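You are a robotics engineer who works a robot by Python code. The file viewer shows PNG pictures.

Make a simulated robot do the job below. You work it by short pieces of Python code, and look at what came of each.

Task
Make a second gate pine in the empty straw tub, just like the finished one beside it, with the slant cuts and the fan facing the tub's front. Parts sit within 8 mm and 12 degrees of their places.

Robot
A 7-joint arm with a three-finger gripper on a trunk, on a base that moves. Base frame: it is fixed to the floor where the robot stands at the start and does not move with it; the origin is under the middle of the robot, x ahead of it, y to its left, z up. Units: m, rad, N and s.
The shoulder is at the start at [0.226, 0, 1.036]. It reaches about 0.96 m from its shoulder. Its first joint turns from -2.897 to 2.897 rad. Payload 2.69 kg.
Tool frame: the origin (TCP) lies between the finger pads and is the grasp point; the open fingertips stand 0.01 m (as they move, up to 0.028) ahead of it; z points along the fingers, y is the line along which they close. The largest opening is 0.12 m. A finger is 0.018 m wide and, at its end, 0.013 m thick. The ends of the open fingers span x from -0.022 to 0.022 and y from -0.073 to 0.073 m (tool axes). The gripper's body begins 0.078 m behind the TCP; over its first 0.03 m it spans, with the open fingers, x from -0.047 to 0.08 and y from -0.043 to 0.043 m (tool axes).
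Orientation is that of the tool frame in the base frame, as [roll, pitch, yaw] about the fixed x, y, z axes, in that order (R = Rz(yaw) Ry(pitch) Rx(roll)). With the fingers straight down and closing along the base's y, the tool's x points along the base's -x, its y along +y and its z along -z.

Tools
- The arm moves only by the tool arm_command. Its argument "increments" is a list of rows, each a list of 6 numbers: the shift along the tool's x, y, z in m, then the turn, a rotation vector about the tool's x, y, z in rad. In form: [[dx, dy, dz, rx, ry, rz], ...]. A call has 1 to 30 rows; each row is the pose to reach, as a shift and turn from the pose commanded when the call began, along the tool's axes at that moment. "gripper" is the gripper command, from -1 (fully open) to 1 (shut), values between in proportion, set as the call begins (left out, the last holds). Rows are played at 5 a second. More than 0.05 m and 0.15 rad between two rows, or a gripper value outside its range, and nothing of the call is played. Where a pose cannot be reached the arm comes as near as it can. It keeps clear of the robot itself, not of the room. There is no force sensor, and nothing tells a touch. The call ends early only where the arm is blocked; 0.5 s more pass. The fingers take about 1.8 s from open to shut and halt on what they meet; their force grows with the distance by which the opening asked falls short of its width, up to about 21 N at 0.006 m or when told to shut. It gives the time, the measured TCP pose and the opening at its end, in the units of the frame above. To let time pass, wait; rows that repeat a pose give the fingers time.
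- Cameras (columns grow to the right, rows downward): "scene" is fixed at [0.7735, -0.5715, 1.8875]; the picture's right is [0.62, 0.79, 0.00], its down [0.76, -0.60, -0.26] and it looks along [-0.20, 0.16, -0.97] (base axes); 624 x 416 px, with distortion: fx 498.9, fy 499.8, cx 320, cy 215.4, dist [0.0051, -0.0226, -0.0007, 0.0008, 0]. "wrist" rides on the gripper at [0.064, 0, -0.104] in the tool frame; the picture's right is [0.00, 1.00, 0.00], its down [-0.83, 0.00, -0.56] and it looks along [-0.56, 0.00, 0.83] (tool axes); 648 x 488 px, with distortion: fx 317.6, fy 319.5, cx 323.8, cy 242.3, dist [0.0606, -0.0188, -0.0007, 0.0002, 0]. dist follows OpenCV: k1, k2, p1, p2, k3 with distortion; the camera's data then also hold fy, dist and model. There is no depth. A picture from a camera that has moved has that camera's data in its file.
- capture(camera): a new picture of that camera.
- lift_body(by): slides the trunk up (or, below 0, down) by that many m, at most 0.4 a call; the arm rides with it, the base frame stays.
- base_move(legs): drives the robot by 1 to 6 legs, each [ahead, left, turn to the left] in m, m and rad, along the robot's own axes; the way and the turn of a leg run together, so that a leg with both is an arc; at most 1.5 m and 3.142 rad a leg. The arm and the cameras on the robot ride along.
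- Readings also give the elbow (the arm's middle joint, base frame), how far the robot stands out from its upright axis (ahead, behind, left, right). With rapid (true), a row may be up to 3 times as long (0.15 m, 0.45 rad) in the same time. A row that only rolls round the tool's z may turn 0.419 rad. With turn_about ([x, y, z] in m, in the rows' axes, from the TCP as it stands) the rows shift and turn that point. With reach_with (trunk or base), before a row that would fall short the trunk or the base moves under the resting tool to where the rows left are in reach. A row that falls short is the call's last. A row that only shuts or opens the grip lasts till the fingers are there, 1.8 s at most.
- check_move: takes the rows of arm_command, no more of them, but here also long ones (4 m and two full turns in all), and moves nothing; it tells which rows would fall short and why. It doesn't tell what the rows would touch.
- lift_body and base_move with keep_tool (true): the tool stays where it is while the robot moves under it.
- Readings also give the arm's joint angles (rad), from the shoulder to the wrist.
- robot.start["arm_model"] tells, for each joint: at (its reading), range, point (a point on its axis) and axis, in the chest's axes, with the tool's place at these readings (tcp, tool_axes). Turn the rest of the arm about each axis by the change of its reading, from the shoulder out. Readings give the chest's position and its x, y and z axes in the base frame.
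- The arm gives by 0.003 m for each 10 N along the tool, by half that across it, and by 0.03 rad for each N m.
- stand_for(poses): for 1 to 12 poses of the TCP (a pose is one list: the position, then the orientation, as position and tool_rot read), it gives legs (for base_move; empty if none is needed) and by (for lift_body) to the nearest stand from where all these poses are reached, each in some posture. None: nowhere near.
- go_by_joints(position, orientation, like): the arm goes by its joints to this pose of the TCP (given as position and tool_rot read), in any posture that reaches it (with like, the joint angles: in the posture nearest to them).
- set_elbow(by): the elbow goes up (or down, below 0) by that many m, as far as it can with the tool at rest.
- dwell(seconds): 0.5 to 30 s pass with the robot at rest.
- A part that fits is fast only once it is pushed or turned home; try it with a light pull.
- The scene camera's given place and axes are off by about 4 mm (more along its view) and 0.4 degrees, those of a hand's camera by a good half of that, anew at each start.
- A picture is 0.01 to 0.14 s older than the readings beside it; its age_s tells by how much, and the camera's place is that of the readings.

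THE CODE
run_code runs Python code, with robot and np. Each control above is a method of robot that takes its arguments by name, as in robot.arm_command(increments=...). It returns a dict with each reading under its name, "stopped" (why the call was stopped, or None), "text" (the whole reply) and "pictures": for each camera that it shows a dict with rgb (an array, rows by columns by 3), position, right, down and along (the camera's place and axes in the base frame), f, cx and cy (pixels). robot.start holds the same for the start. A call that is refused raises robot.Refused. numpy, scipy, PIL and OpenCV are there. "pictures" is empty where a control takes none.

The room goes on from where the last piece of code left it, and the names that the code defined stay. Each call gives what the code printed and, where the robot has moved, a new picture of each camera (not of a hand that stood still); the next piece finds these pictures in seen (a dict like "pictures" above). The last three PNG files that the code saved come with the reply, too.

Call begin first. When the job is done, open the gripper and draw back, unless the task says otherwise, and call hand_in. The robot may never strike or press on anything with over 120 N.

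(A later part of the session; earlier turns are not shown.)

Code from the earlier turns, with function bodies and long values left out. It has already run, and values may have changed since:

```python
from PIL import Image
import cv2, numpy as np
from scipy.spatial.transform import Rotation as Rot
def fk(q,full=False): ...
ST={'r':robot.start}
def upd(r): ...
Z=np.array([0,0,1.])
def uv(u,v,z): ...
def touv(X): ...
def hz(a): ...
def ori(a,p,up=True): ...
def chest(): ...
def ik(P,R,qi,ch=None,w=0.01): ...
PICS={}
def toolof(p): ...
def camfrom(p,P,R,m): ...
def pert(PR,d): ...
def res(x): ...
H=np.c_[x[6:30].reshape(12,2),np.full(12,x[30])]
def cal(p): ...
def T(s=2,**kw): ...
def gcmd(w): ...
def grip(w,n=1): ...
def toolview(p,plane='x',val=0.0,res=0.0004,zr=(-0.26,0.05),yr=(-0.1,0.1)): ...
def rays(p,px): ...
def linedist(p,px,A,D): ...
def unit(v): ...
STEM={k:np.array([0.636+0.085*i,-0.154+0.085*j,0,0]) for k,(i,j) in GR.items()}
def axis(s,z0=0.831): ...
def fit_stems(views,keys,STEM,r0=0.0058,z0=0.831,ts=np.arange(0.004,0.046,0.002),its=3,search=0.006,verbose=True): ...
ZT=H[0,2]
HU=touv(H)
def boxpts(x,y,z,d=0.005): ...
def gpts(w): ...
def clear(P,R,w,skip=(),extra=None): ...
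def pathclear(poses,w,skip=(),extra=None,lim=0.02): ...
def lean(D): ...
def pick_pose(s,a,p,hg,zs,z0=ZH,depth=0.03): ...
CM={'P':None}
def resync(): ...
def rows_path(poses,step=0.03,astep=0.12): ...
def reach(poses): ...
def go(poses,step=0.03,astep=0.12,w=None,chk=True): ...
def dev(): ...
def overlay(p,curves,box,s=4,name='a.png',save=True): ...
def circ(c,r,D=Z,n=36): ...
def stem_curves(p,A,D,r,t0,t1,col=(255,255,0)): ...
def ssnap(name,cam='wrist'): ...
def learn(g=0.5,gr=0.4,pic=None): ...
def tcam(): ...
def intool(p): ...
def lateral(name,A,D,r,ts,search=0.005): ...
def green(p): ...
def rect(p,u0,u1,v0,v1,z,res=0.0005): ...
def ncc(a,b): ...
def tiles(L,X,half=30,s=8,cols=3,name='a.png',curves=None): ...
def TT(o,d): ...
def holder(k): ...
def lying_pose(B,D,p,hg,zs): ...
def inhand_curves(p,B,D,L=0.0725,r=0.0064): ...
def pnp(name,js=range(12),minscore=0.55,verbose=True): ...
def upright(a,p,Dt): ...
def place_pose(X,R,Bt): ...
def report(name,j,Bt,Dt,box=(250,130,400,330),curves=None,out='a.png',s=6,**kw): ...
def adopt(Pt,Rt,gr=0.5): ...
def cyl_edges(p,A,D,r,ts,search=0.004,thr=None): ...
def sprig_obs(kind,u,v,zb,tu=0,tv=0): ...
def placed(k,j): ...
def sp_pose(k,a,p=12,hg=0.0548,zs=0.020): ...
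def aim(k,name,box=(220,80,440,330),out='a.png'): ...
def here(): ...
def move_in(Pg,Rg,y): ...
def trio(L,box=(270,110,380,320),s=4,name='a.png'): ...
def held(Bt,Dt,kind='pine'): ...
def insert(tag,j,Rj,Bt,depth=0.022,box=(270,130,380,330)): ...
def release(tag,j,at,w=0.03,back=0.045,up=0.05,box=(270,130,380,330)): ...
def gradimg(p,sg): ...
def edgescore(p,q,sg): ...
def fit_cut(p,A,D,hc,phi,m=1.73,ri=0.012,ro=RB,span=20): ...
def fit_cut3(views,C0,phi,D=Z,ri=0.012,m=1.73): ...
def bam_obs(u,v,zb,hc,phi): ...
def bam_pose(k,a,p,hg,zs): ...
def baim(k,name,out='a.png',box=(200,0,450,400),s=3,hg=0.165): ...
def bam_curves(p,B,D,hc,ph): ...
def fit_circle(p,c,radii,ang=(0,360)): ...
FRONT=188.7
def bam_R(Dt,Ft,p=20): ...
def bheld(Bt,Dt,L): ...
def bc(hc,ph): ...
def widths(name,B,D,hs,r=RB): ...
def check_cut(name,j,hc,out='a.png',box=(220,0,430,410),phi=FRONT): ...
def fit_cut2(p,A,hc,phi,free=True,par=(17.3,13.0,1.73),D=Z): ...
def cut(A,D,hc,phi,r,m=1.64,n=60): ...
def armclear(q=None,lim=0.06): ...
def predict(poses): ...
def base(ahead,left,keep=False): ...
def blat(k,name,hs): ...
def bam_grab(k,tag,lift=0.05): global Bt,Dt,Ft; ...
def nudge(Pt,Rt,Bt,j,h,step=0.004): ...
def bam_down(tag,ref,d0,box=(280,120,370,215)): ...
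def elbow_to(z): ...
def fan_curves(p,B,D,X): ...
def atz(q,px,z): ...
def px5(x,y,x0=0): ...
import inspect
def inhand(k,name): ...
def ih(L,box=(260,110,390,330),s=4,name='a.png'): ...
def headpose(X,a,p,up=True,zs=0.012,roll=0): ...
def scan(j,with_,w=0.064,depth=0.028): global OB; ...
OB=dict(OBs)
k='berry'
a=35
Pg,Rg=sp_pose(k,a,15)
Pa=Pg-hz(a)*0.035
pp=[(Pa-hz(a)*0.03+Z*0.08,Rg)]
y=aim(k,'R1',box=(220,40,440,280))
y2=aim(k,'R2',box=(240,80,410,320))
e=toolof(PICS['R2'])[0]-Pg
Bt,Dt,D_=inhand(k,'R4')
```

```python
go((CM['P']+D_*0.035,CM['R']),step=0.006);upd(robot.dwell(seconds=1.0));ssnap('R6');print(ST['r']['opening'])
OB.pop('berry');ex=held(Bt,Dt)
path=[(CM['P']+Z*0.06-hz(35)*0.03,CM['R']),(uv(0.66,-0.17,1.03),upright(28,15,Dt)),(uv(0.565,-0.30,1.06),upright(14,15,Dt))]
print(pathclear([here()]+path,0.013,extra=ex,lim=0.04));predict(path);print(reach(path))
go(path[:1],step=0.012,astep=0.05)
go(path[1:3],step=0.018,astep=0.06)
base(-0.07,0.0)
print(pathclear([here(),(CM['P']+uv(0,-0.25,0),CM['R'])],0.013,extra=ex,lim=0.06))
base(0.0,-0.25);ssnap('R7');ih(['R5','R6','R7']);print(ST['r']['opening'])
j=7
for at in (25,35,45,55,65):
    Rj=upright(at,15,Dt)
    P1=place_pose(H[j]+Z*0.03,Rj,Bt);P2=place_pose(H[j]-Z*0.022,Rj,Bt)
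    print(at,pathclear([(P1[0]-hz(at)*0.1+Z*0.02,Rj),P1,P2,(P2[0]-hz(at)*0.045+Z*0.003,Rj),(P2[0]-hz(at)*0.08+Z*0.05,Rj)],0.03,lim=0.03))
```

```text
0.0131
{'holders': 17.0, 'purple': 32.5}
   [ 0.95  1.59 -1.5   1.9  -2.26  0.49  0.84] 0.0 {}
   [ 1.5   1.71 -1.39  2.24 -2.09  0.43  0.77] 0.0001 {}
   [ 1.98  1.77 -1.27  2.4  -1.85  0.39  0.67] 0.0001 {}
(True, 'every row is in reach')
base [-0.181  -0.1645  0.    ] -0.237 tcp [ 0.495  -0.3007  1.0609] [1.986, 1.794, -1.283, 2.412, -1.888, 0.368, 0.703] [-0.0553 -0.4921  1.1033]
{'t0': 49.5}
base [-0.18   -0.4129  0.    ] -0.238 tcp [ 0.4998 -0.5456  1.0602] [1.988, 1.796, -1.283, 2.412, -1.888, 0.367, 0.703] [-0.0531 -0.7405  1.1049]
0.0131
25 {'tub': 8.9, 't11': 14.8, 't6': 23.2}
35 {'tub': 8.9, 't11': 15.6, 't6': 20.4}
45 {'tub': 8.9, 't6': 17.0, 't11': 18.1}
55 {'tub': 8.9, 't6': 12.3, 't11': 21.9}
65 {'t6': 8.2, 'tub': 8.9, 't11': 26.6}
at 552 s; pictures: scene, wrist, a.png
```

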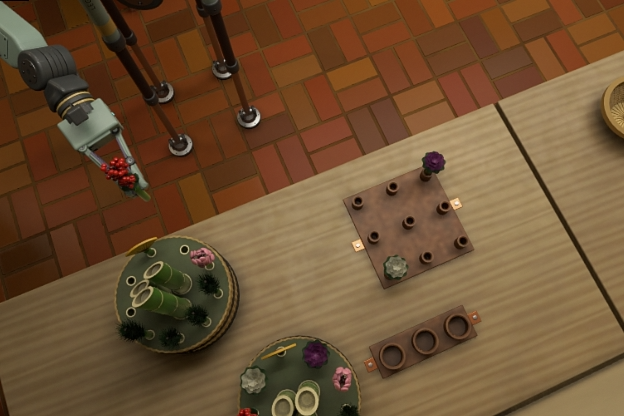

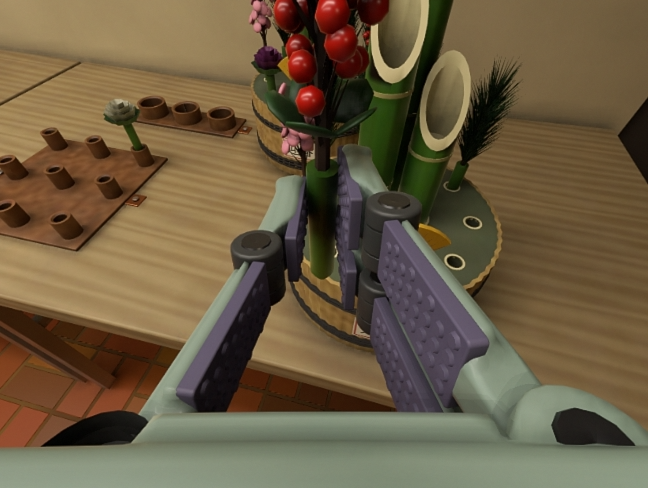

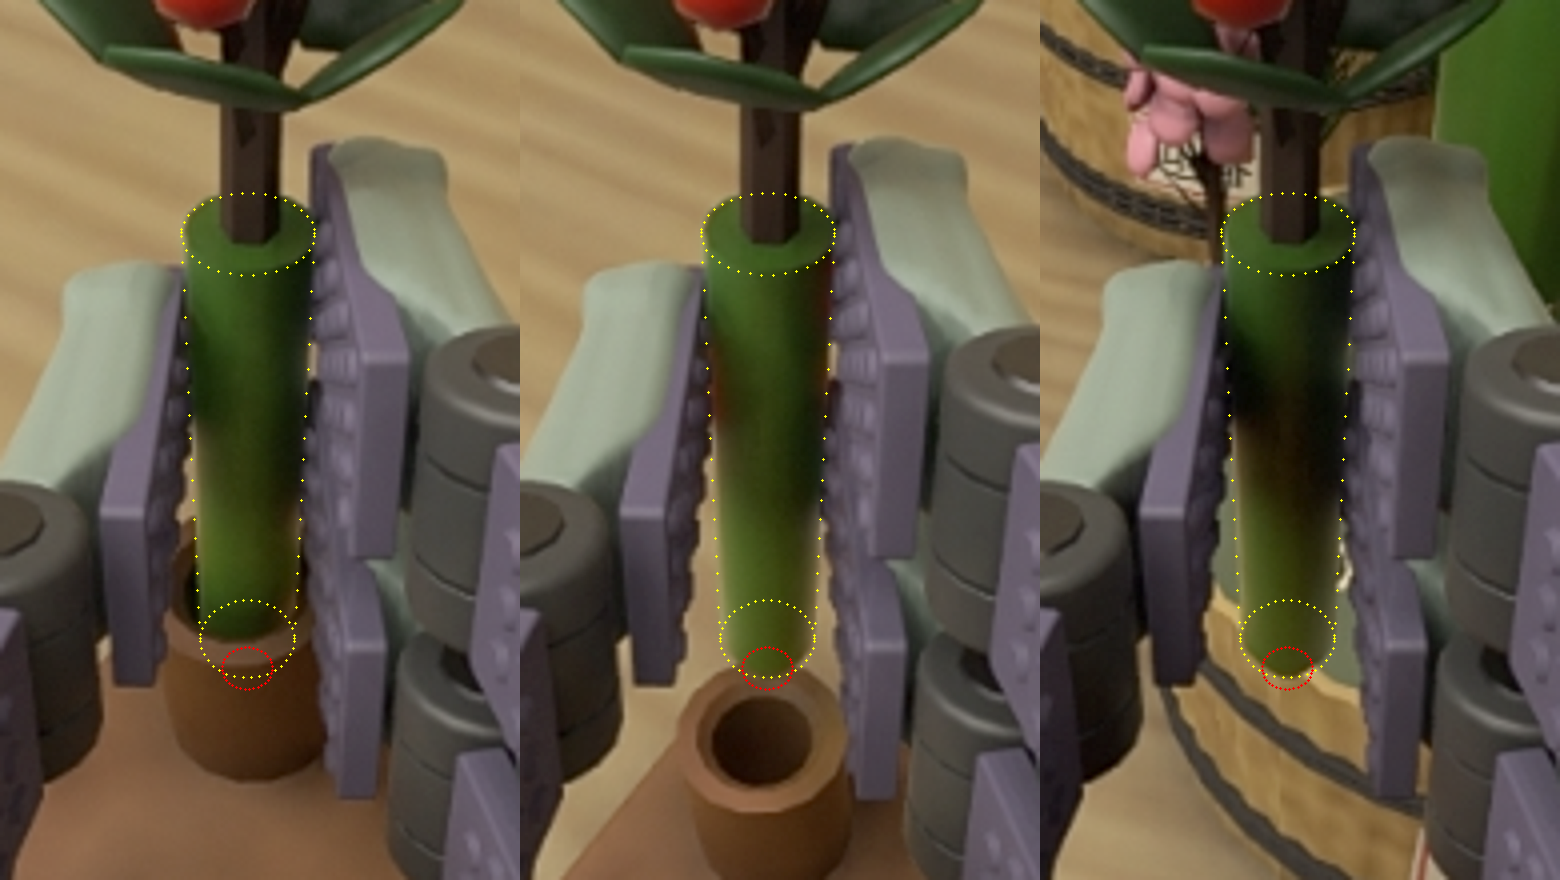

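```python
Bt=Bt+np.array([0.0003,0,0.001])
at=40;Rj=upright(at,15,Dt);Ph=place_pose(H[j]+Z*0.015,Rj,Bt)
path=[(uv(0.51,-0.70,1.06),upright(20,15,Dt)),(uv(0.60,-0.74,1.02),Rj),(Ph[0]-hz(at)*0.03+Z*0.02,Rj),Ph]
c=pathclear([here()]+path,0.013,extra=ex,lim=0.04);print(c);assert min(c.values())>8;predict(path)
go(path[:2],step=0.018,astep=0.06);ssnap('R8');print(dev(),ST['r']['opening'],armclear(),touv(ST['r']['elbow']));learn(pic='R8')
go(path[2:3],step=0.015,astep=0.06);go(Ph,step=0.008);ssnap('R9');print(dev(),armclear())
Pt,Rt=report('R9',j,Bt,Dt,s=5)
```

```text
{'tub': 15.0, 't6': 15.4, 't11': 23.6, 't0': 32.4}
   [ 1.9   1.39 -1.15  1.96 -1.15  0.77 -0.4 ] 0.0001 {}
   [ 1.49  1.34 -1.05  1.3  -0.89  1.19 -0.98] 0.0001 {}
   [ 1.4   1.33 -1.09  1.34 -0.94  1.08 -0.94] 0.0 {}
   [ 1.36  1.31 -1.12  1.33 -0.97  1.03 -0.95] 0.0 {}
('dev mm', array([0.8211, 0.2993, 2.5   ]), array([ 0.007 , -0.0012,  0.0085]), [1.496, 1.37, -1.091, 1.292, -0.84, 1.176, -1.0]) 0.0131 {} [ 0.1167 -0.7566  0.9561]
('dev mm', array([ 1.1924,  0.0042, -0.4997]), array([0.0052, 0.0001, 0.0016]), [1.365, 1.332, -1.152, 1.319, -0.916, 1.011, -0.97]) {}
pnp [1, 7] d [0.0228 0.6883 0.3043] [ 0.0001 -0.0003  0.0007] rms px 0.00805194550515591
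tip-hole mm [ 1.292   0.9557 15.2513] tilt [ 0.0009 -0.0051]
at 560 s; pictures: scene, wrist, a.png
```

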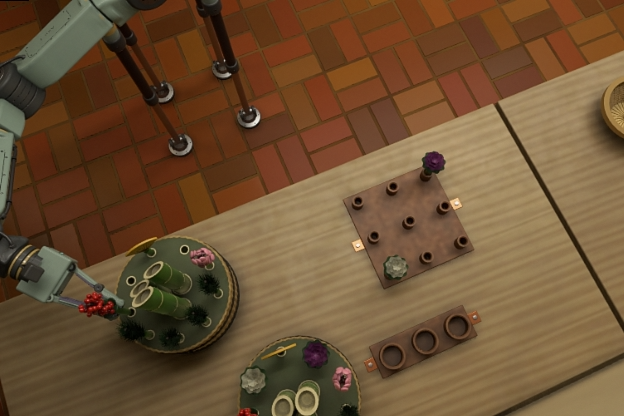

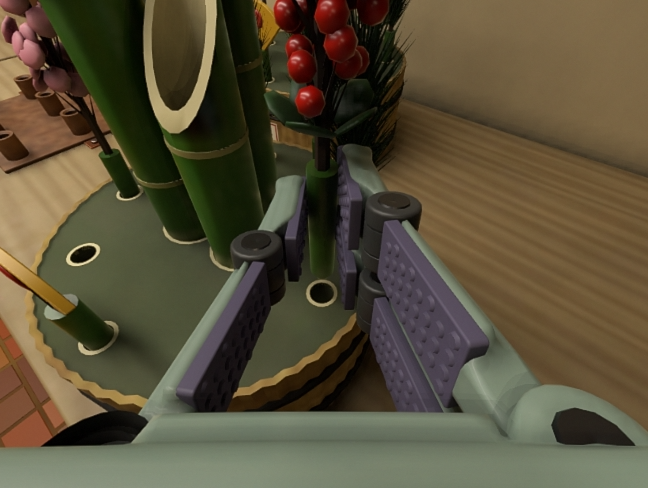

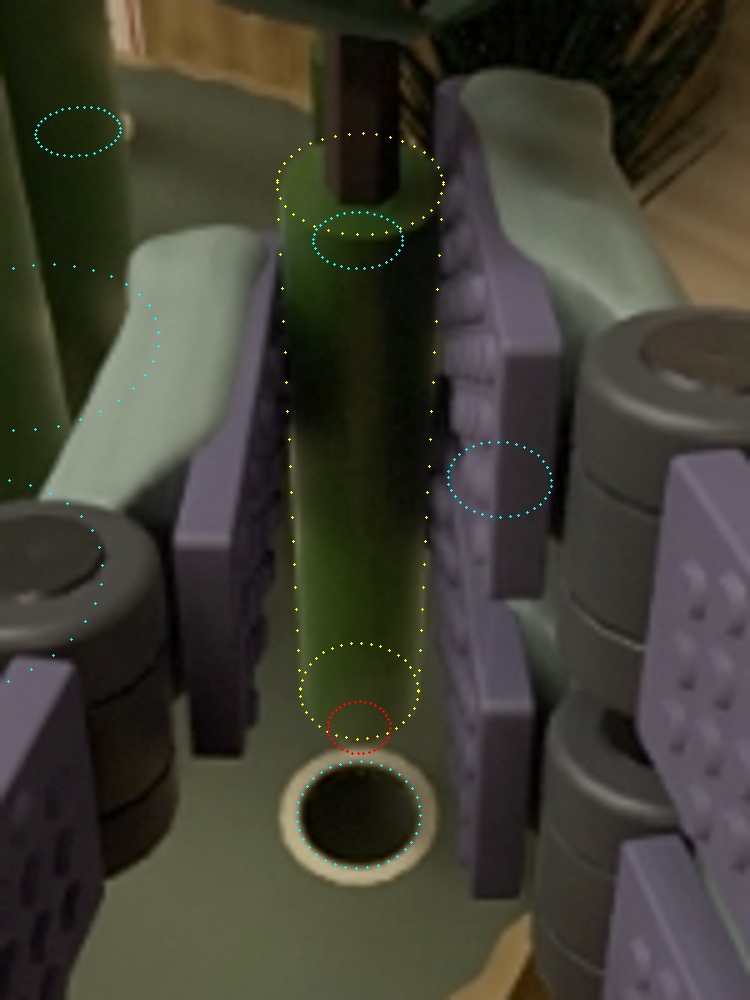

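```python
insert('R',j,Rj,Bt);ih(['R9','Ri1','Ri2'])
```

```text
('dev mm', array([-0.2324,  1.0718, -0.6997]), array([-0.0068, -0.0011,  0.004 ]), [1.379, 1.272, -1.176, 1.333, -0.942, 0.998, -1.021]) 0.0131
at 564 s; pictures: scene, wrist, a.png
```

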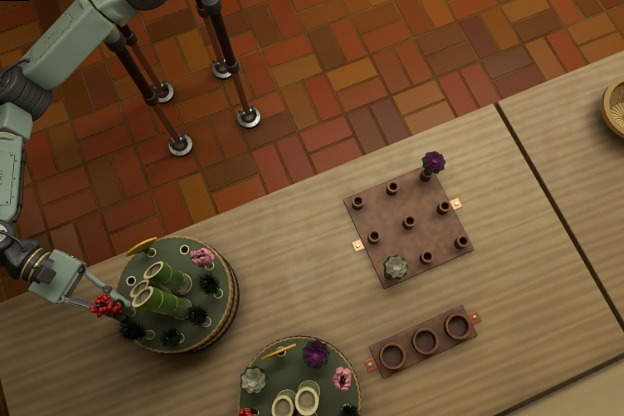

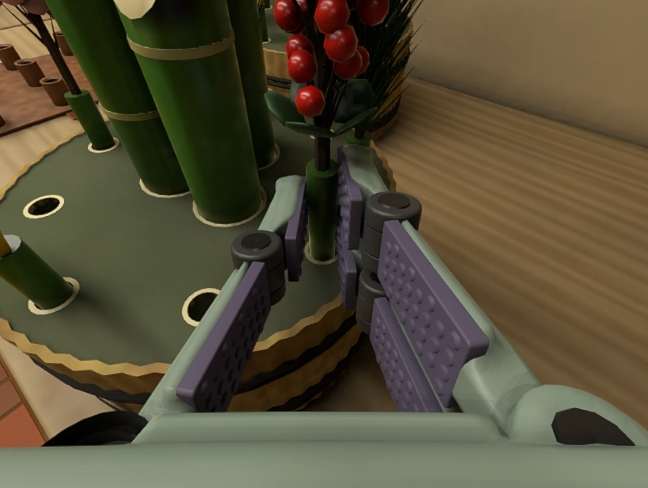

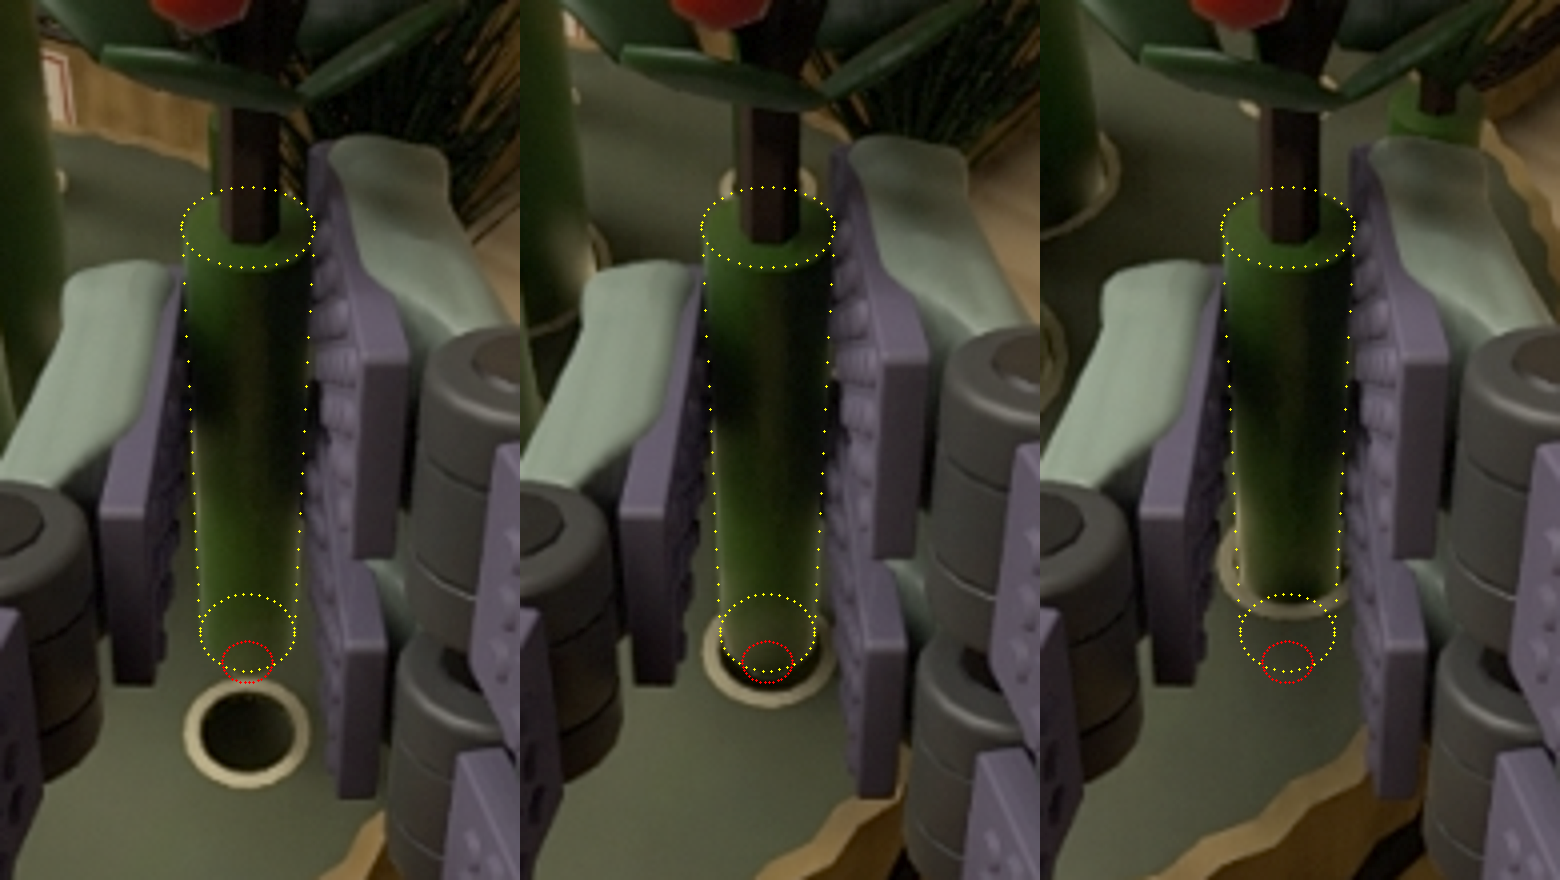

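```python
release('R',j,at);placed('berry',7)
```

```text
no rings
at 567 s; pictures: scene, wrist, a.png, b.png
```

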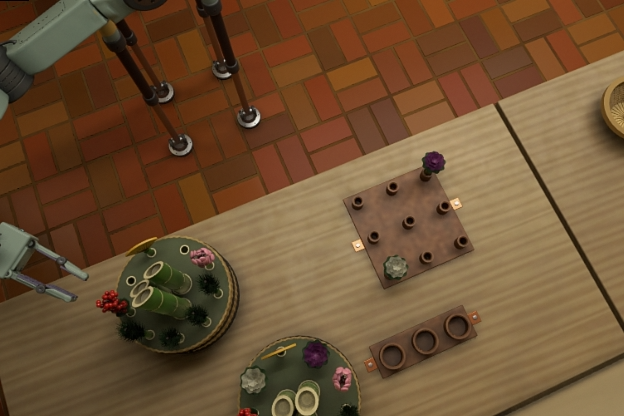

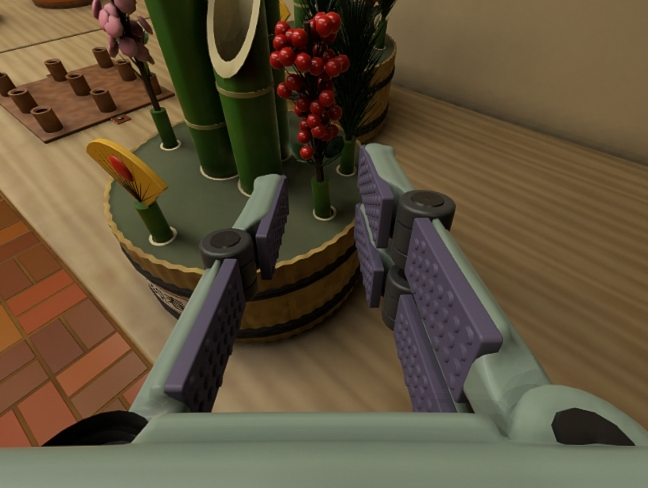

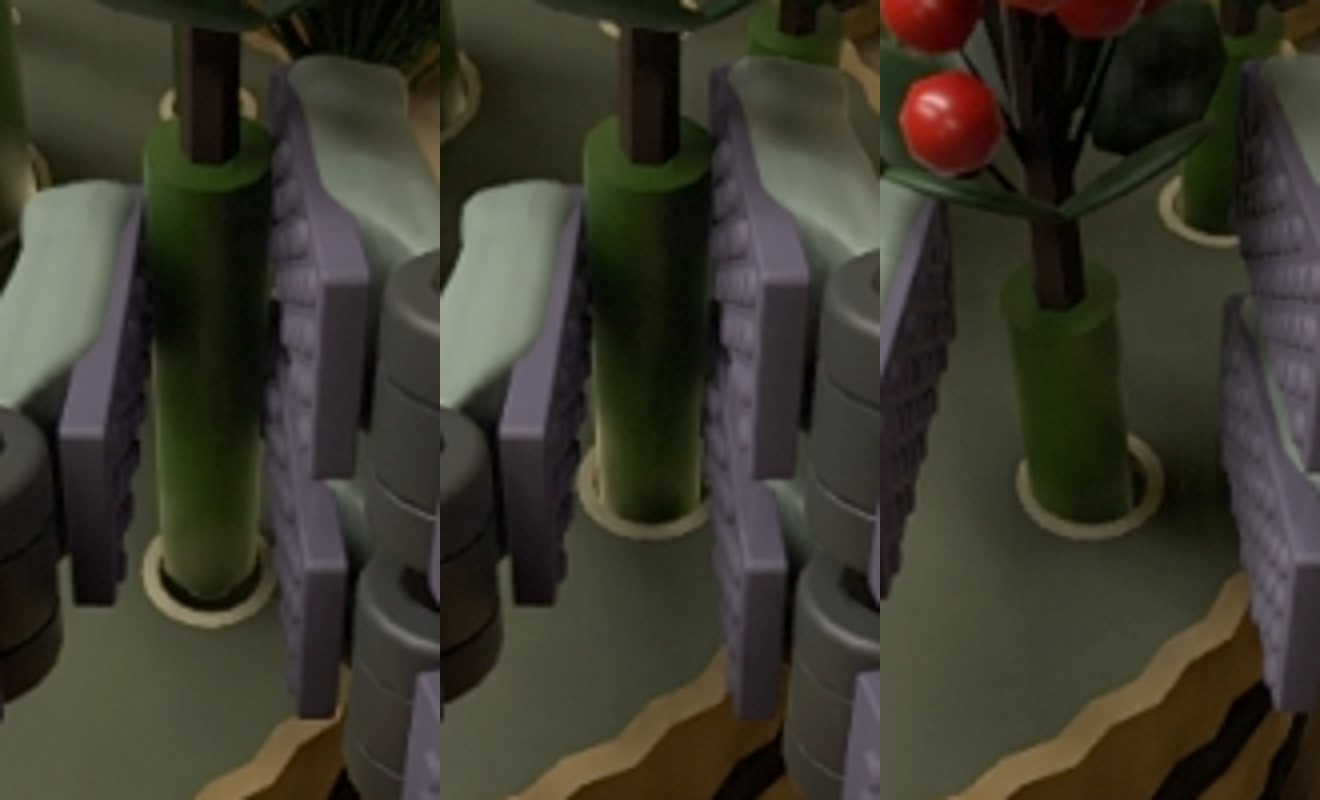

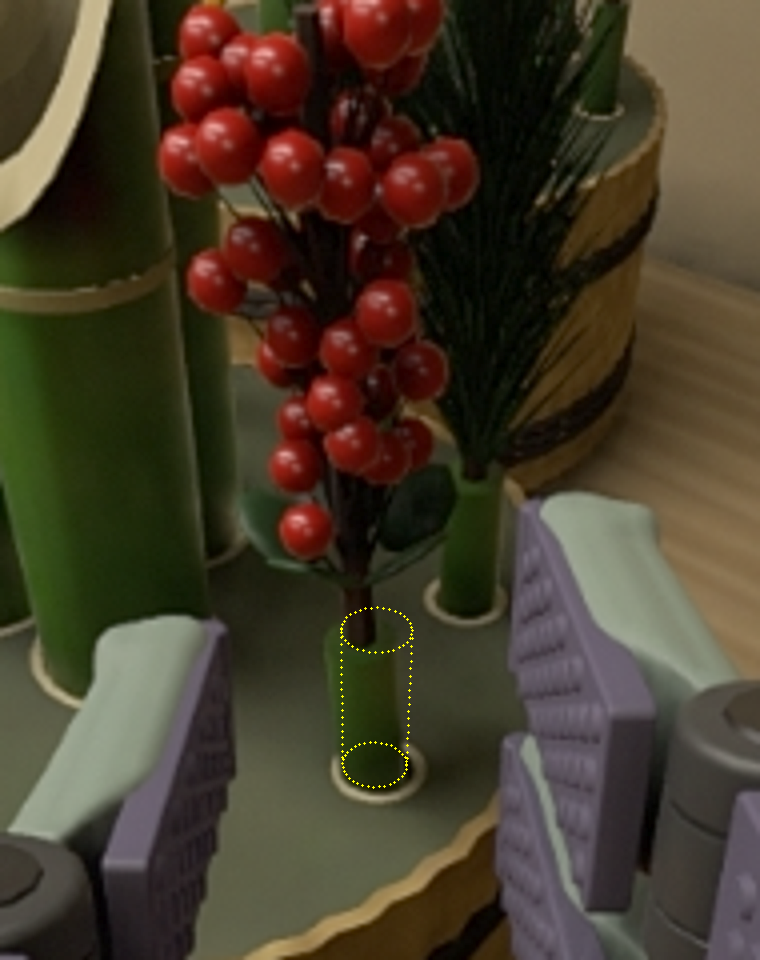

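```python
path=[(uv(0.55,-0.74,1.04),ori(33,16)),(uv(0.49,-0.69,1.06),ori(20,16)),(uv(0.485,-0.55,1.06),ori(14,16))]
print(pathclear([here()]+path+[(uv(0.485,-0.3,1.06),ori(14,16))],0.03,lim=0.05));predict(path)
go(path,step=0.03,astep=0.1)
base(0.0,0.25);ssnap('G0')
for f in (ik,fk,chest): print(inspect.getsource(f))
print(robot.start['arm_model']['slides']);print(ST['r']['text'])
```

```text
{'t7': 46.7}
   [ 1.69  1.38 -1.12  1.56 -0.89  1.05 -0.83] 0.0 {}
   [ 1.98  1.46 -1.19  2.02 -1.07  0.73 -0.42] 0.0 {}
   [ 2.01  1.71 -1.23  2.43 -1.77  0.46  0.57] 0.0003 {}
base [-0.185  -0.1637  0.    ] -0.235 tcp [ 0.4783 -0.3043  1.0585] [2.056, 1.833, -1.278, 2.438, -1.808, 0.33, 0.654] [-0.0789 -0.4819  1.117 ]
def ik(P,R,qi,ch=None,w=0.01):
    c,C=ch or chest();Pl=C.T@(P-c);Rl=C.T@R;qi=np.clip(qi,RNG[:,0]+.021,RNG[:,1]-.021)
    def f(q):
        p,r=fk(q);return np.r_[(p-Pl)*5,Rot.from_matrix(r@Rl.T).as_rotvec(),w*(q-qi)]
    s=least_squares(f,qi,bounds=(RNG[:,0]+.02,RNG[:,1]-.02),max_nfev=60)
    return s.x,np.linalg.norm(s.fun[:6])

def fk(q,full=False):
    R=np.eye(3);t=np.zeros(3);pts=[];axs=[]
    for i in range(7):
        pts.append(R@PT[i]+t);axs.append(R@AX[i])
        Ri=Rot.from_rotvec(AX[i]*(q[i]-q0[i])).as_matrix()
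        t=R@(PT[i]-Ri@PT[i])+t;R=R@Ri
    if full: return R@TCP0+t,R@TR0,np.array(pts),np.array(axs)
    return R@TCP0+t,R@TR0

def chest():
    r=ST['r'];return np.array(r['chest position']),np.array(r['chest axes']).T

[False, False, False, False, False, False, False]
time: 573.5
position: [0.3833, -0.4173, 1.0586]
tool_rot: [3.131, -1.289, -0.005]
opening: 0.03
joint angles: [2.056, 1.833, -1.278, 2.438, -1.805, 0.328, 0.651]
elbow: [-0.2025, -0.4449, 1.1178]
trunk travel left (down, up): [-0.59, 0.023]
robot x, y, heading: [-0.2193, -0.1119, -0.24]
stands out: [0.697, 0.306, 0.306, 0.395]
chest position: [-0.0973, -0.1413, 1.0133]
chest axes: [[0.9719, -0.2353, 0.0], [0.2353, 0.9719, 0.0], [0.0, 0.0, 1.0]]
at 573 s; pictures: scene, wrist
```

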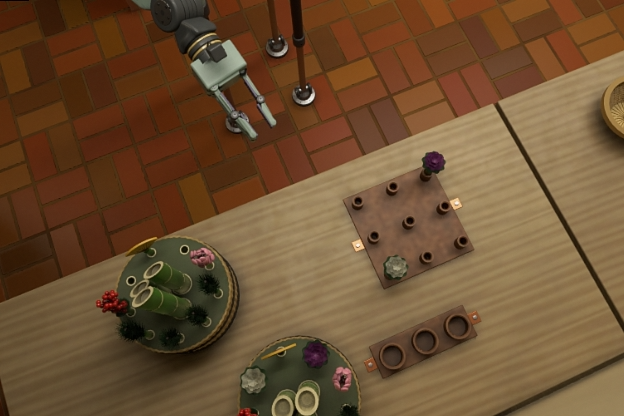

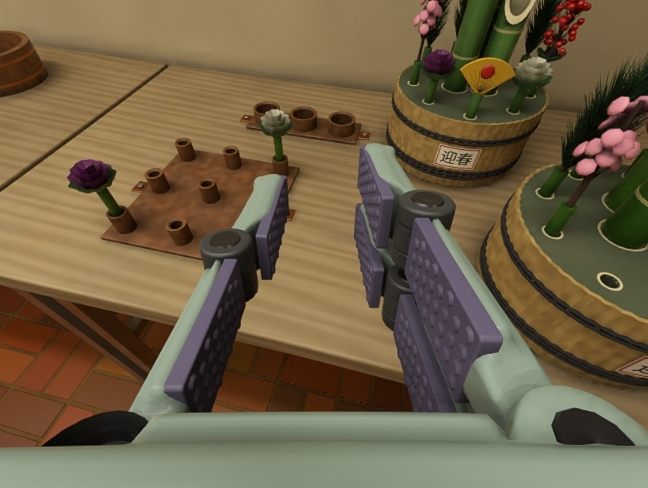

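```python
fd=hz(FRONT+90)
fo=[(HU[0,0],HU[0,1],0.0063,ZT-0.04,ZT+0.0325)]
for s_ in np.linspace(-0.033,0.033,12):
    c_=touv(H[0]+fd*s_);fo.append((c_[0],c_[1],0.004,ZT+0.0325+abs(s_)*0.68-0.004,ZT+0.0325+np.sqrt(0.045**2-s_**2)))
OB['t0']=fo
def predict2(poses,d=(0,0,0),q=None):
    c,C=chest();ch=(c+uv(d[0],d[1],d[2]),C);q=np.array(ST['r']['joint angles']) if q is None else q;Pa,Ra=here();Pa=Pa+uv(*d)
    for Pb,Rb in poses:
        wv=Rot.from_matrix(Ra.T@Rb).as_rotvec()
        for t in np.linspace(0,1,7)[1:]: q,e=ik(Pa+(Pb-Pa)*t,Ra@Rot.from_rotvec(wv*t).as_matrix(),q,ch)
        Pa,Ra=Pb,Rb;pts=touv(fk(q,True)[2]@C.T+ch[0]);print('  ',np.round(q,2),round(e,4),'el',np.round(pts[3],2),'wr',np.round(pts[5],2))
k='purple';Bt0=np.array([-0.053,0.0006,0.023]);Dt0=unit(np.array([1,0,-0.035]))
for d in ((0,0.0,-0.15),(0,0.1,-0.15),(0,0.1,-0.25)):
  for a in (30,):
    Pg,Rg=sp_pose(k,a,2,hg=0.0535,zs=0.021);Pa=Pg-hz(a)*0.05
    print(d,a,pathclear([(Pa+Z*0.05,Rg),(Pa,Rg),(Pg,Rg)],0.03,skip=(k,),lim=0.03))
    Rj=upright(-20,2,Dt0)
    predict2([(Pa+Z*0.05,Rg),(Pa,Rg),(Pg,Rg),(Pg+Z*0.1,Rg),(uv(0.54,-0.25,1.0),ori(10,2)),(uv(0.53,-0.47,1.0),Rj),place_pose(H[1]+Z*0.015,Rj,Bt0),place_pose(H[1]-Z*0.028,Rj,Bt0)],d)
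for at in (-45,-35,-25,-20,-15,-10):
    Rj=upright(at,2,Dt0)
    P1=place_pose(H[1]+Z*0.03,Rj,Bt0);P2=place_pose(H[1]-Z*0.027,Rj,Bt0)
    print(at,pathclear([(P1[0]-hz(at)*0.1+Z*0.02,Rj),P1,P2],0.013,lim=0.03),pathclear([P2,(P2[0]-hz(at)*0.045,Rj),(P2[0]-hz(at)*0.08+Z*0.05,Rj)],0.03,lim=0.03))
```

```text
(0, 0.0, -0.15) 30 {'holders': 1.8, 'table': 15.9}
   [ 1.11  1.43 -1.32  2.38 -2.71  0.82  1.15] 0.0 el [ 0.24 -0.46  0.82] wr [ 0.37 -0.14  0.92]
   [ 1.13  1.29 -1.42  2.4  -2.84  0.8   1.09] 0.0 el [ 0.23 -0.45  0.77] wr [ 0.37 -0.14  0.87]
   [ 0.99  1.25 -1.38  2.25 -2.84  0.8   1.03] 0.0 el [ 0.27 -0.42  0.76] wr [ 0.41 -0.11  0.87]
   [ 0.94  1.47 -1.19  2.2  -2.58  0.86  1.04] 0.0 el [ 0.29 -0.42  0.84] wr [ 0.41 -0.11  0.97]
   [ 1.56  1.44 -1.02  2.39 -2.3   0.86  0.89] 0.0 el [ 0.09 -0.52  0.84] wr [ 0.31 -0.29  1.01]
   [ 1.72  1.41 -1.03  2.23 -2.52  1.01  0.91] 0.0 el [ 0.03 -0.52  0.82] wr [ 0.31 -0.39  1.01]
   [ 1.63  1.39 -1.1   2.   -2.57  0.87  0.85] 0.0 el [ 0.06 -0.52  0.81] wr [ 0.37 -0.44  0.99]
   [ 1.65  1.3  -1.16  2.04 -2.67  0.84  0.86] 0.0 el [ 0.06 -0.51  0.78] wr [ 0.37 -0.44  0.95]
(0, 0.1, -0.15) 30 {'holders': 1.8, 'table': 15.9}
   [ 1.4   1.43 -1.32  2.35 -2.46  0.56  0.92] 0.0 el [ 0.15 -0.4   0.82] wr [ 0.37 -0.14  0.92]
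   [ 1.42  1.31 -1.43  2.37 -2.58  0.53  0.88] 0.0 el [ 0.14 -0.4   0.77] wr [ 0.37 -0.14  0.87]
   [ 1.26  1.3  -1.4   2.25 -2.63  0.56  0.89] 0.0 el [ 0.19 -0.38  0.77] wr [ 0.41 -0.11  0.87]
   [ 1.23  1.53 -1.23  2.2  -2.38  0.59  0.94] 0.0 el [ 0.2  -0.38  0.86] wr [ 0.41 -0.11  0.97]
   [ 1.84  1.63 -1.16  2.23 -2.03  0.43  0.73] 0.0001 el [-0.01 -0.42  0.9 ] wr [ 0.31 -0.29  1.01]
   [ 1.87  1.54 -1.15  2.   -2.37  0.67  0.85] 0.0 el [-0.02 -0.41  0.87] wr [ 0.31 -0.39  1.01]
   [ 1.72  1.54 -1.22  1.75 -2.39  0.55  0.78] 0.0 el [ 0.03 -0.42  0.86] wr [ 0.37 -0.44  0.99]
   [ 1.73  1.44 -1.25  1.78 -2.49  0.54  0.79] 0.0 el [ 0.03 -0.42  0.83] wr [ 0.37 -0.44  0.95]
(0, 0.1, -0.25) 30 {'holders': 1.8, 'table': 15.9}
   [ 1.41  1.72 -1.15  2.25 -2.2   0.5   1.  ] 0.0 el [ 0.14 -0.4   0.83] wr [ 0.37 -0.14  0.92]
   [ 1.4   1.59 -1.23  2.31 -2.36  0.53  1.  ] 0.0 el [ 0.15 -0.41  0.78] wr [ 0.37 -0.14  0.87]
   [ 1.25  1.58 -1.26  2.2  -2.42  0.56  1.01] 0.0 el [ 0.2  -0.39  0.78] wr [ 0.41 -0.11  0.87]
   [ 1.26  1.83 -1.13  2.07 -2.1   0.51  0.96] 0.0 el [ 0.18 -0.37  0.87] wr [ 0.41 -0.11  0.97]
   [ 1.8   1.79 -0.99  2.07 -1.68  0.49  0.56] 0.0001 el [-0.   -0.41  0.86] wr [ 0.31 -0.29  1.01]
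   [ 1.86  1.78 -1.07  1.85 -2.1   0.65  0.8 ] 0.0 el [-0.02 -0.4   0.85] wr [ 0.31 -0.39  1.01]
   [ 1.7   1.77 -1.17  1.62 -2.11  0.55  0.7 ] 0.0 el [ 0.04 -0.41  0.85] wr [ 0.37 -0.44  0.99]
   [ 1.71  1.68 -1.2   1.68 -2.23  0.55  0.76] 0.0 el [ 0.03 -0.42  0.81] wr [ 0.37 -0.44  0.95]
-45 {'tub': 3.8, 't0': 14.9, 't2': 16.5} {'tub': 3.8, 't0': 7.0, 't2': 18.8}
-35 {'tub': 3.8, 't0': 14.9, 't2': 16.1} {'tub': 3.8, 't0': 7.0, 't2': 19.0}
-25 {'tub': 3.8, 't0': 13.7, 't2': 16.7} {'tub': 3.8, 't0': 5.9, 't2': 20.9}
-20 {'tub': 3.8, 't0': 12.7, 't2': 17.4} {'tub': 3.8, 't0': 5.0, 't2': 22.4}
-15 {'tub': 3.8, 't0': 11.4, 't2': 18.3} {'tub': 3.8, 't0': 3.9, 't2': 24.2}
-10 {'tub': 3.8, 't0': 9.9, 't2': 19.5} {'t0': 2.6, 'tub': 3.8, 't2': 25.6}
at 573 s; pictures: none, as the robot has not moved
```

```python
base(0.0,0.10)
go((uv(0.49,-0.15,1.0),ori(22,12)),step=0.03)
r=upd(robot.lift_body(by=-0.2,keep_tool=True));upd(robot.dwell(seconds=0.5));resync();print(r['text']);print(touv(r['elbow']))
a=30;Pg,Rg=sp_pose(k,a,2,hg=0.0535,zs=0.021);Pa=Pg-hz(a)*0.05
pp=[(Pa-hz(a)*0.03+Z*0.04,Rg),(Pa,Rg),(Pg,Rg)];predict2(pp);print(reach(pp),pathclear([here()]+pp,0.036,skip=(k,),lim=0.03))
```

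```text
base [-0.1851 -0.0672  0.    ] -0.238 tcp [ 0.4755 -0.2058  1.0586] [2.056, 1.833, -1.278, 2.438, -1.805, 0.328, 0.651] [-0.0815 -0.3842  1.113 ]
time: 578.8
position: [0.4356, -0.2733, 1.0002]
tool_rot: [-3.125, -1.366, 0.104]
opening: 0.03
joint angles: [1.955, 1.854, -1.244, 2.423, -1.794, 0.251, 0.672]
elbow: [-0.1477, -0.3649, 1.0358]
out of reach, approached as far as the arm can: row 1
trunk travel left (down, up): [-0.5, 0.113]
robot x, y, heading: [-0.1961, -0.0166, -0.238]
stands out: [0.714, 0.306, 0.306, 0.406]
chest position: [-0.0743, -0.0452, 0.9247]
chest axes: [[0.9719, -0.2353, 0.0], [0.2353, 0.9719, 0.0], [0.0, 0.0, 1.0]]
[-0.0482 -0.3907  1.0358]
   [ 1.52  1.24 -1.48  2.43 -2.55  0.51  0.79] 0.0 el [ 0.1  -0.4   0.81] wr [ 0.34 -0.15  0.91]
   [ 1.46  1.14 -1.56  2.35 -2.67  0.49  0.75] 0.0 el [ 0.12 -0.38  0.77] wr [ 0.37 -0.14  0.87]
   [ 1.29  1.12 -1.5   2.23 -2.71  0.52  0.77] 0.0 el [ 0.17 -0.36  0.77] wr [ 0.41 -0.11  0.87]
(True, 'every row is in reach') {'holders': 4.5, 'table': 15.9}
at 579 s; pictures: scene, wrist
```

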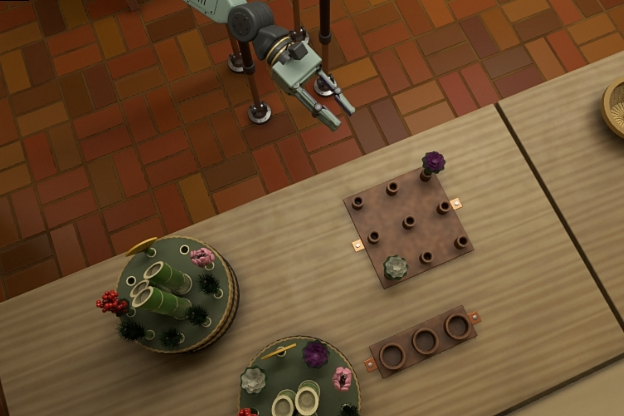

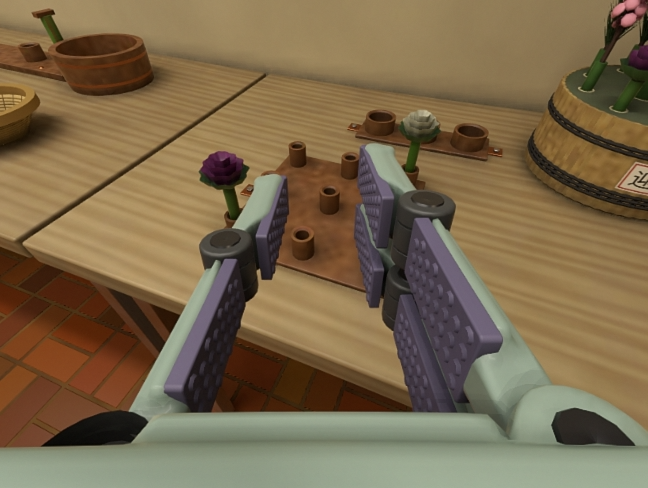

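```python
print(pathclear([here(),(CM['P']-Z*0.09,CM['R'])],0.03,lim=0.08))
r=upd(robot.lift_body(by=-0.09));upd(robot.dwell(seconds=0.5));resync();print(touv(CM['P']),r['chest position'])
predict2(pp);print(reach(pp),pathclear([here()]+pp,0.036,skip=(k,),lim=0.03))
go(pp[:1],step=0.02,astep=0.08,w=0.036);ssnap('U0');learn(pic='U0');print(dev(),armclear())
go((Pa,Rg),step=0.012);ssnap('U1');print(dev(),armclear());learn(pic='U1');y=aim(k,'U1',box=(220,20,440,280));print(y)
```

```text
{'table': 77.6}
[ 0.4916 -0.1503  0.9093] [-0.0724, -0.0447, 0.8333]
   [ 1.49  1.48 -1.27  2.4  -2.36  0.53  0.92] 0.0 el [ 0.11 -0.41  0.81] wr [ 0.34 -0.15  0.91]
   [ 1.4   1.38 -1.36  2.36 -2.51  0.55  0.91] 0.0 el [ 0.14 -0.4   0.77] wr [ 0.37 -0.14  0.87]
   [ 1.25  1.37 -1.35  2.24 -2.56  0.58  0.92] 0.0 el [ 0.19 -0.38  0.77] wr [ 0.41 -0.11  0.87]
(True, 'every row is in reach') {'holders': 4.5, 'table': 15.9}
('dev mm', array([ 0.7267, -0.433 ,  0.6428]), array([-0.0002,  0.0018,  0.0016]), [1.485, 1.485, -1.285, 2.402, -2.384, 0.522, 0.939]) {}
('dev mm', array([-0.7427, -0.2724, -0.6572]), array([0.0005, 0.0008, 0.0006]), [1.403, 1.382, -1.37, 2.358, -2.52, 0.543, 0.922]) {}
stem in tool [0.0044 0.0005 0.0717] [ 0.9993 -0.0013 -0.0378] measured y (np.float64(-1.21), np.float64(-0.017), 14)
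-0.0012111323477436158
at 586 s; pictures: scene, wrist, a.png
```

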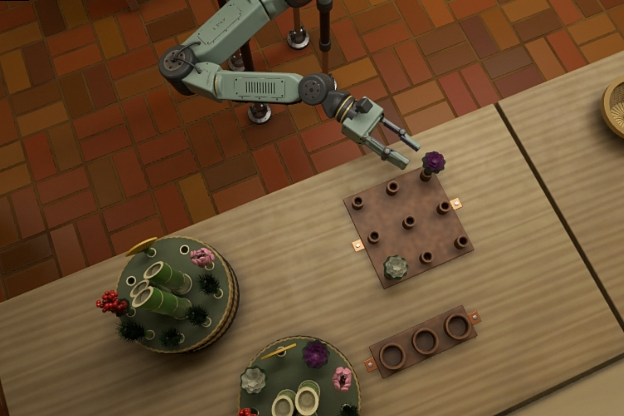

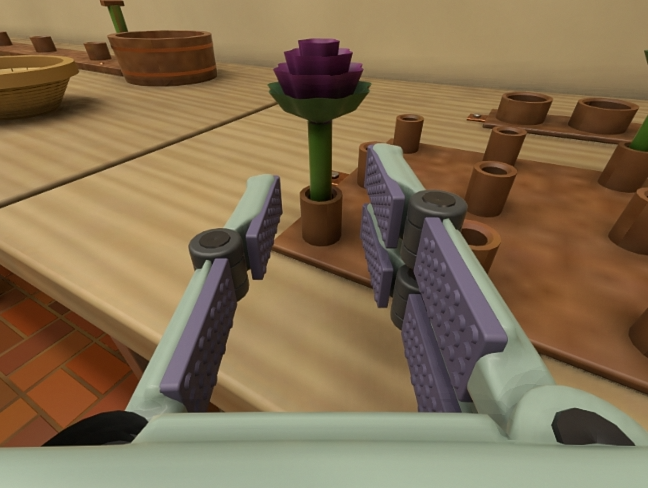

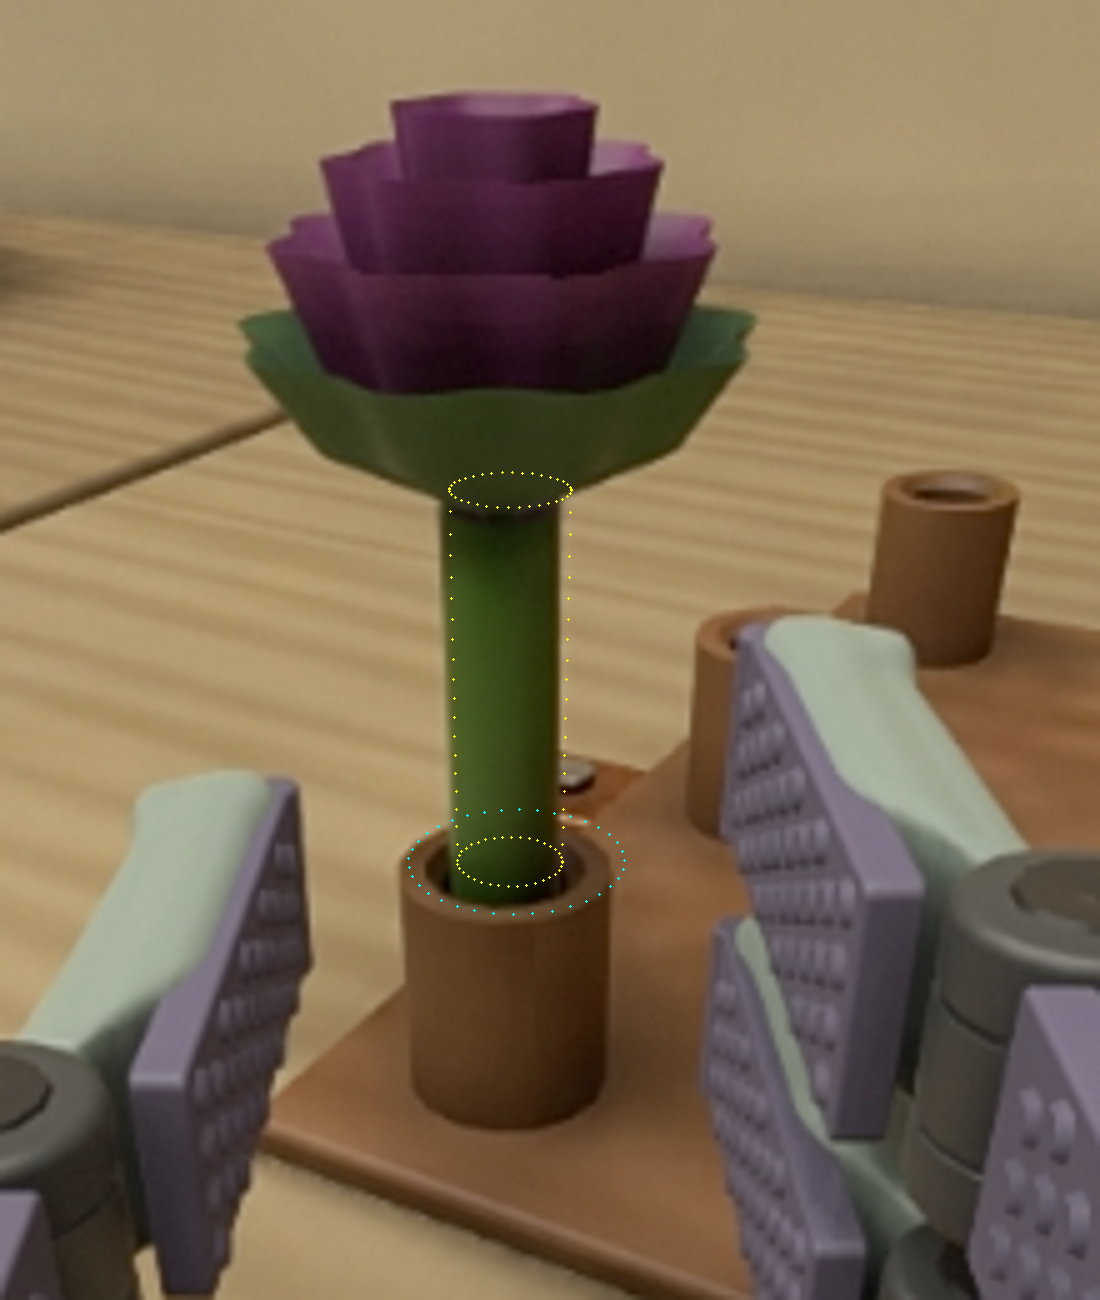

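```python
def cab_curves(p,B,D):
    return stem_curves(p,B,D,0.0063,0.03,0.0725)[:2]+[(circ(B+D*0.1105,0.0098,D),(0,255,255)),(circ(B+D*0.0885,0.026,D),(255,255,0))]
def cabview(L,k,box=(230,0,420,300),s=3,name='a.png'):
    A_,D_=axis(STEM[k]);o=[]
    for n in L:
        p=cal(n);o.append(overlay(p,cab_curves(p,A_-D_*0.0242,D_)+[(circ(holder(k)-Z*0.0007,0.0125),(0,255,255))],box,s,save=False))
    Image.fromarray(np.hstack(o)).save(name)
lo=(Pa+Rg[:,1]*y-Z*0.006,Rg);print(pathclear([lo,(Pg+Rg[:,1]*y-Z*0.006,Rg)],0.036,skip=(k,),lim=0.03))
go((CM['P']+Rg[:,1]*y-Z*0.006,Rg),step=0.005)
go((CM['P']+hz(a)*0.025,Rg),step=0.006);ssnap('U2');print(dev(),touv(toolof(PICS['U2'])[0]-Pg)*1000)
cabview(['U1','U2'],k)
```

```text
{'holders': 3.1, 'table': 9.9}
('dev mm', array([-1.1367, -1.3349, -0.4041]), array([0.0004, 0.0038, 0.0046]), [1.325, 1.353, -1.37, 2.306, -2.555, 0.565, 0.911]) [-22.986  -12.809   -6.6612]
at 588 s; pictures: scene, wrist, a.png
```

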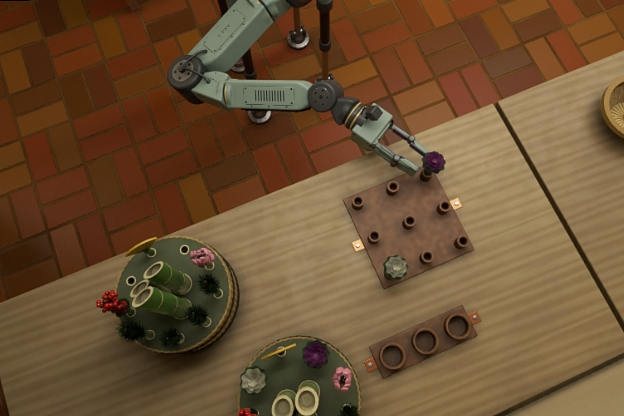

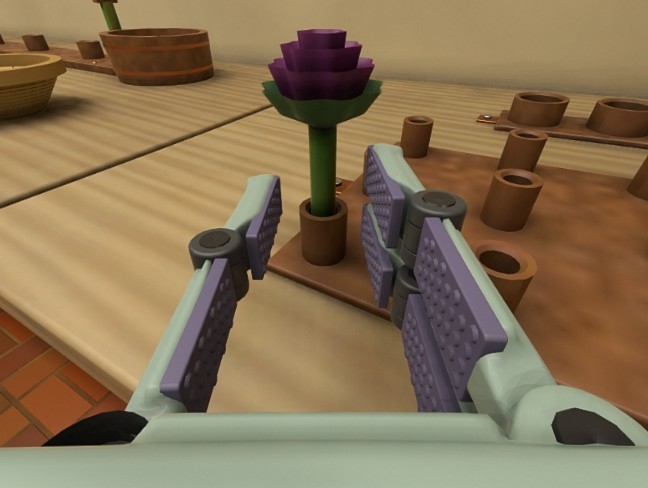

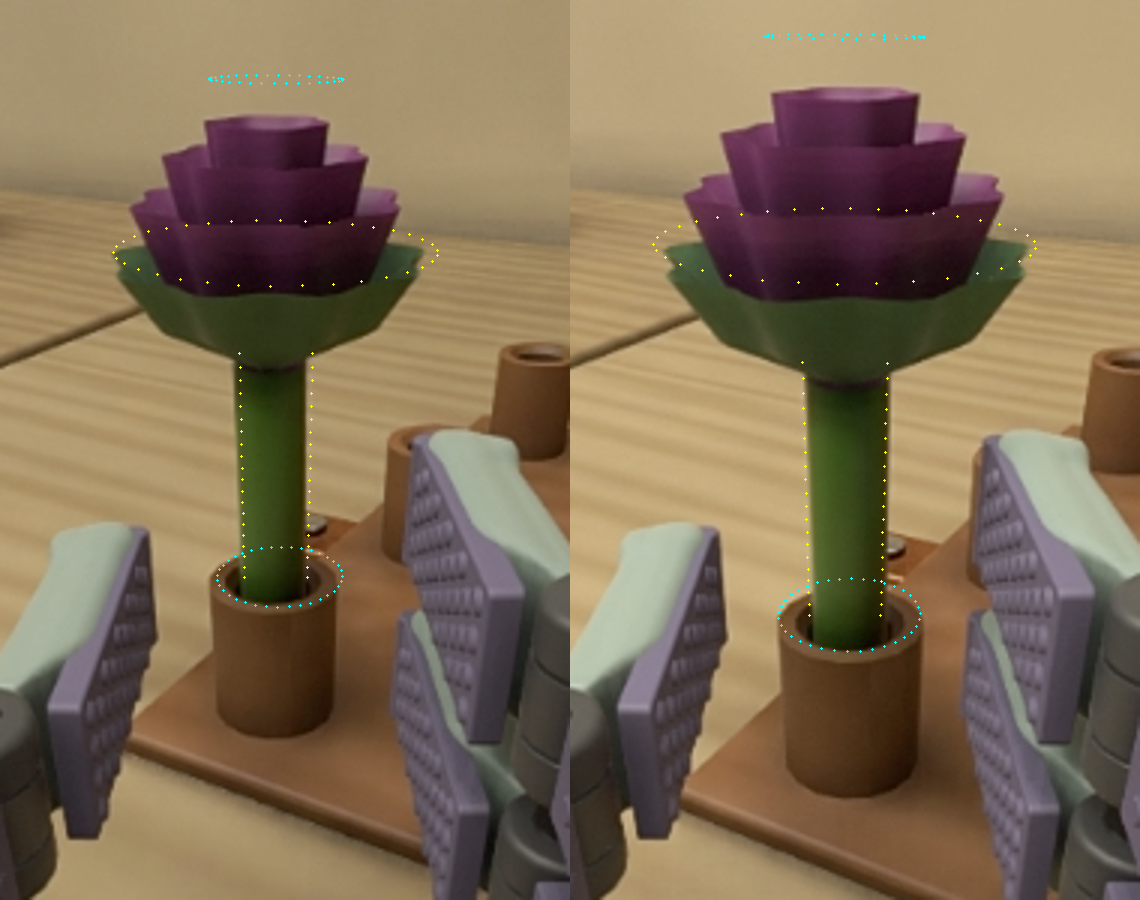

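```python
def cab_curves(p,B,D):
    return stem_curves(p,B,D,0.0063,0.03,0.0705)[:2]+[(circ(B+D*0.1040,0.0092,D),(0,255,255)),(circ(B+D*0.0865,0.025,D),(255,255,0))]
go((CM['P']+hz(a)*0.026,Rg),step=0.006);ssnap('U3');print(dev(),touv(toolof(PICS['U3'])[0]-Pg)*1000)
go((CM['P']+Z*0.003,Rg));ssnap('U4');print(dev(),touv(toolof(PICS['U4'])[0]-Pg)*1000)
go((CM['P']+Z*0.003,Rg));ssnap('U5');print(dev(),touv(toolof(PICS['U5'])[0]-Pg)*1000)
cabview(['U3','U4','U5'],k,box=(230,0,420,320))
```

```text
('dev mm', array([ 0.0492, -1.5651,  0.6959]), array([0.0004, 0.0028, 0.0016]), [1.25, 1.342, -1.372, 2.243, -2.588, 0.572, 0.915]) [-0.209   0.8032 -7.0191]
('dev mm', array([-0.9634, -0.4906, -1.0041]), array([-0.0001,  0.0038,  0.0006]), [1.248, 1.349, -1.367, 2.241, -2.581, 0.574, 0.915]) [-0.5051  0.7331 -4.5521]
('dev mm', array([-0.822 , -0.2456, -0.1041]), array([0.0003, 0.0048, 0.0006]), [1.243, 1.354, -1.36, 2.239, -2.576, 0.579, 0.916]) [-0.6622  1.5197 -0.7188]
at 592 s; pictures: scene, wrist, a.png
```

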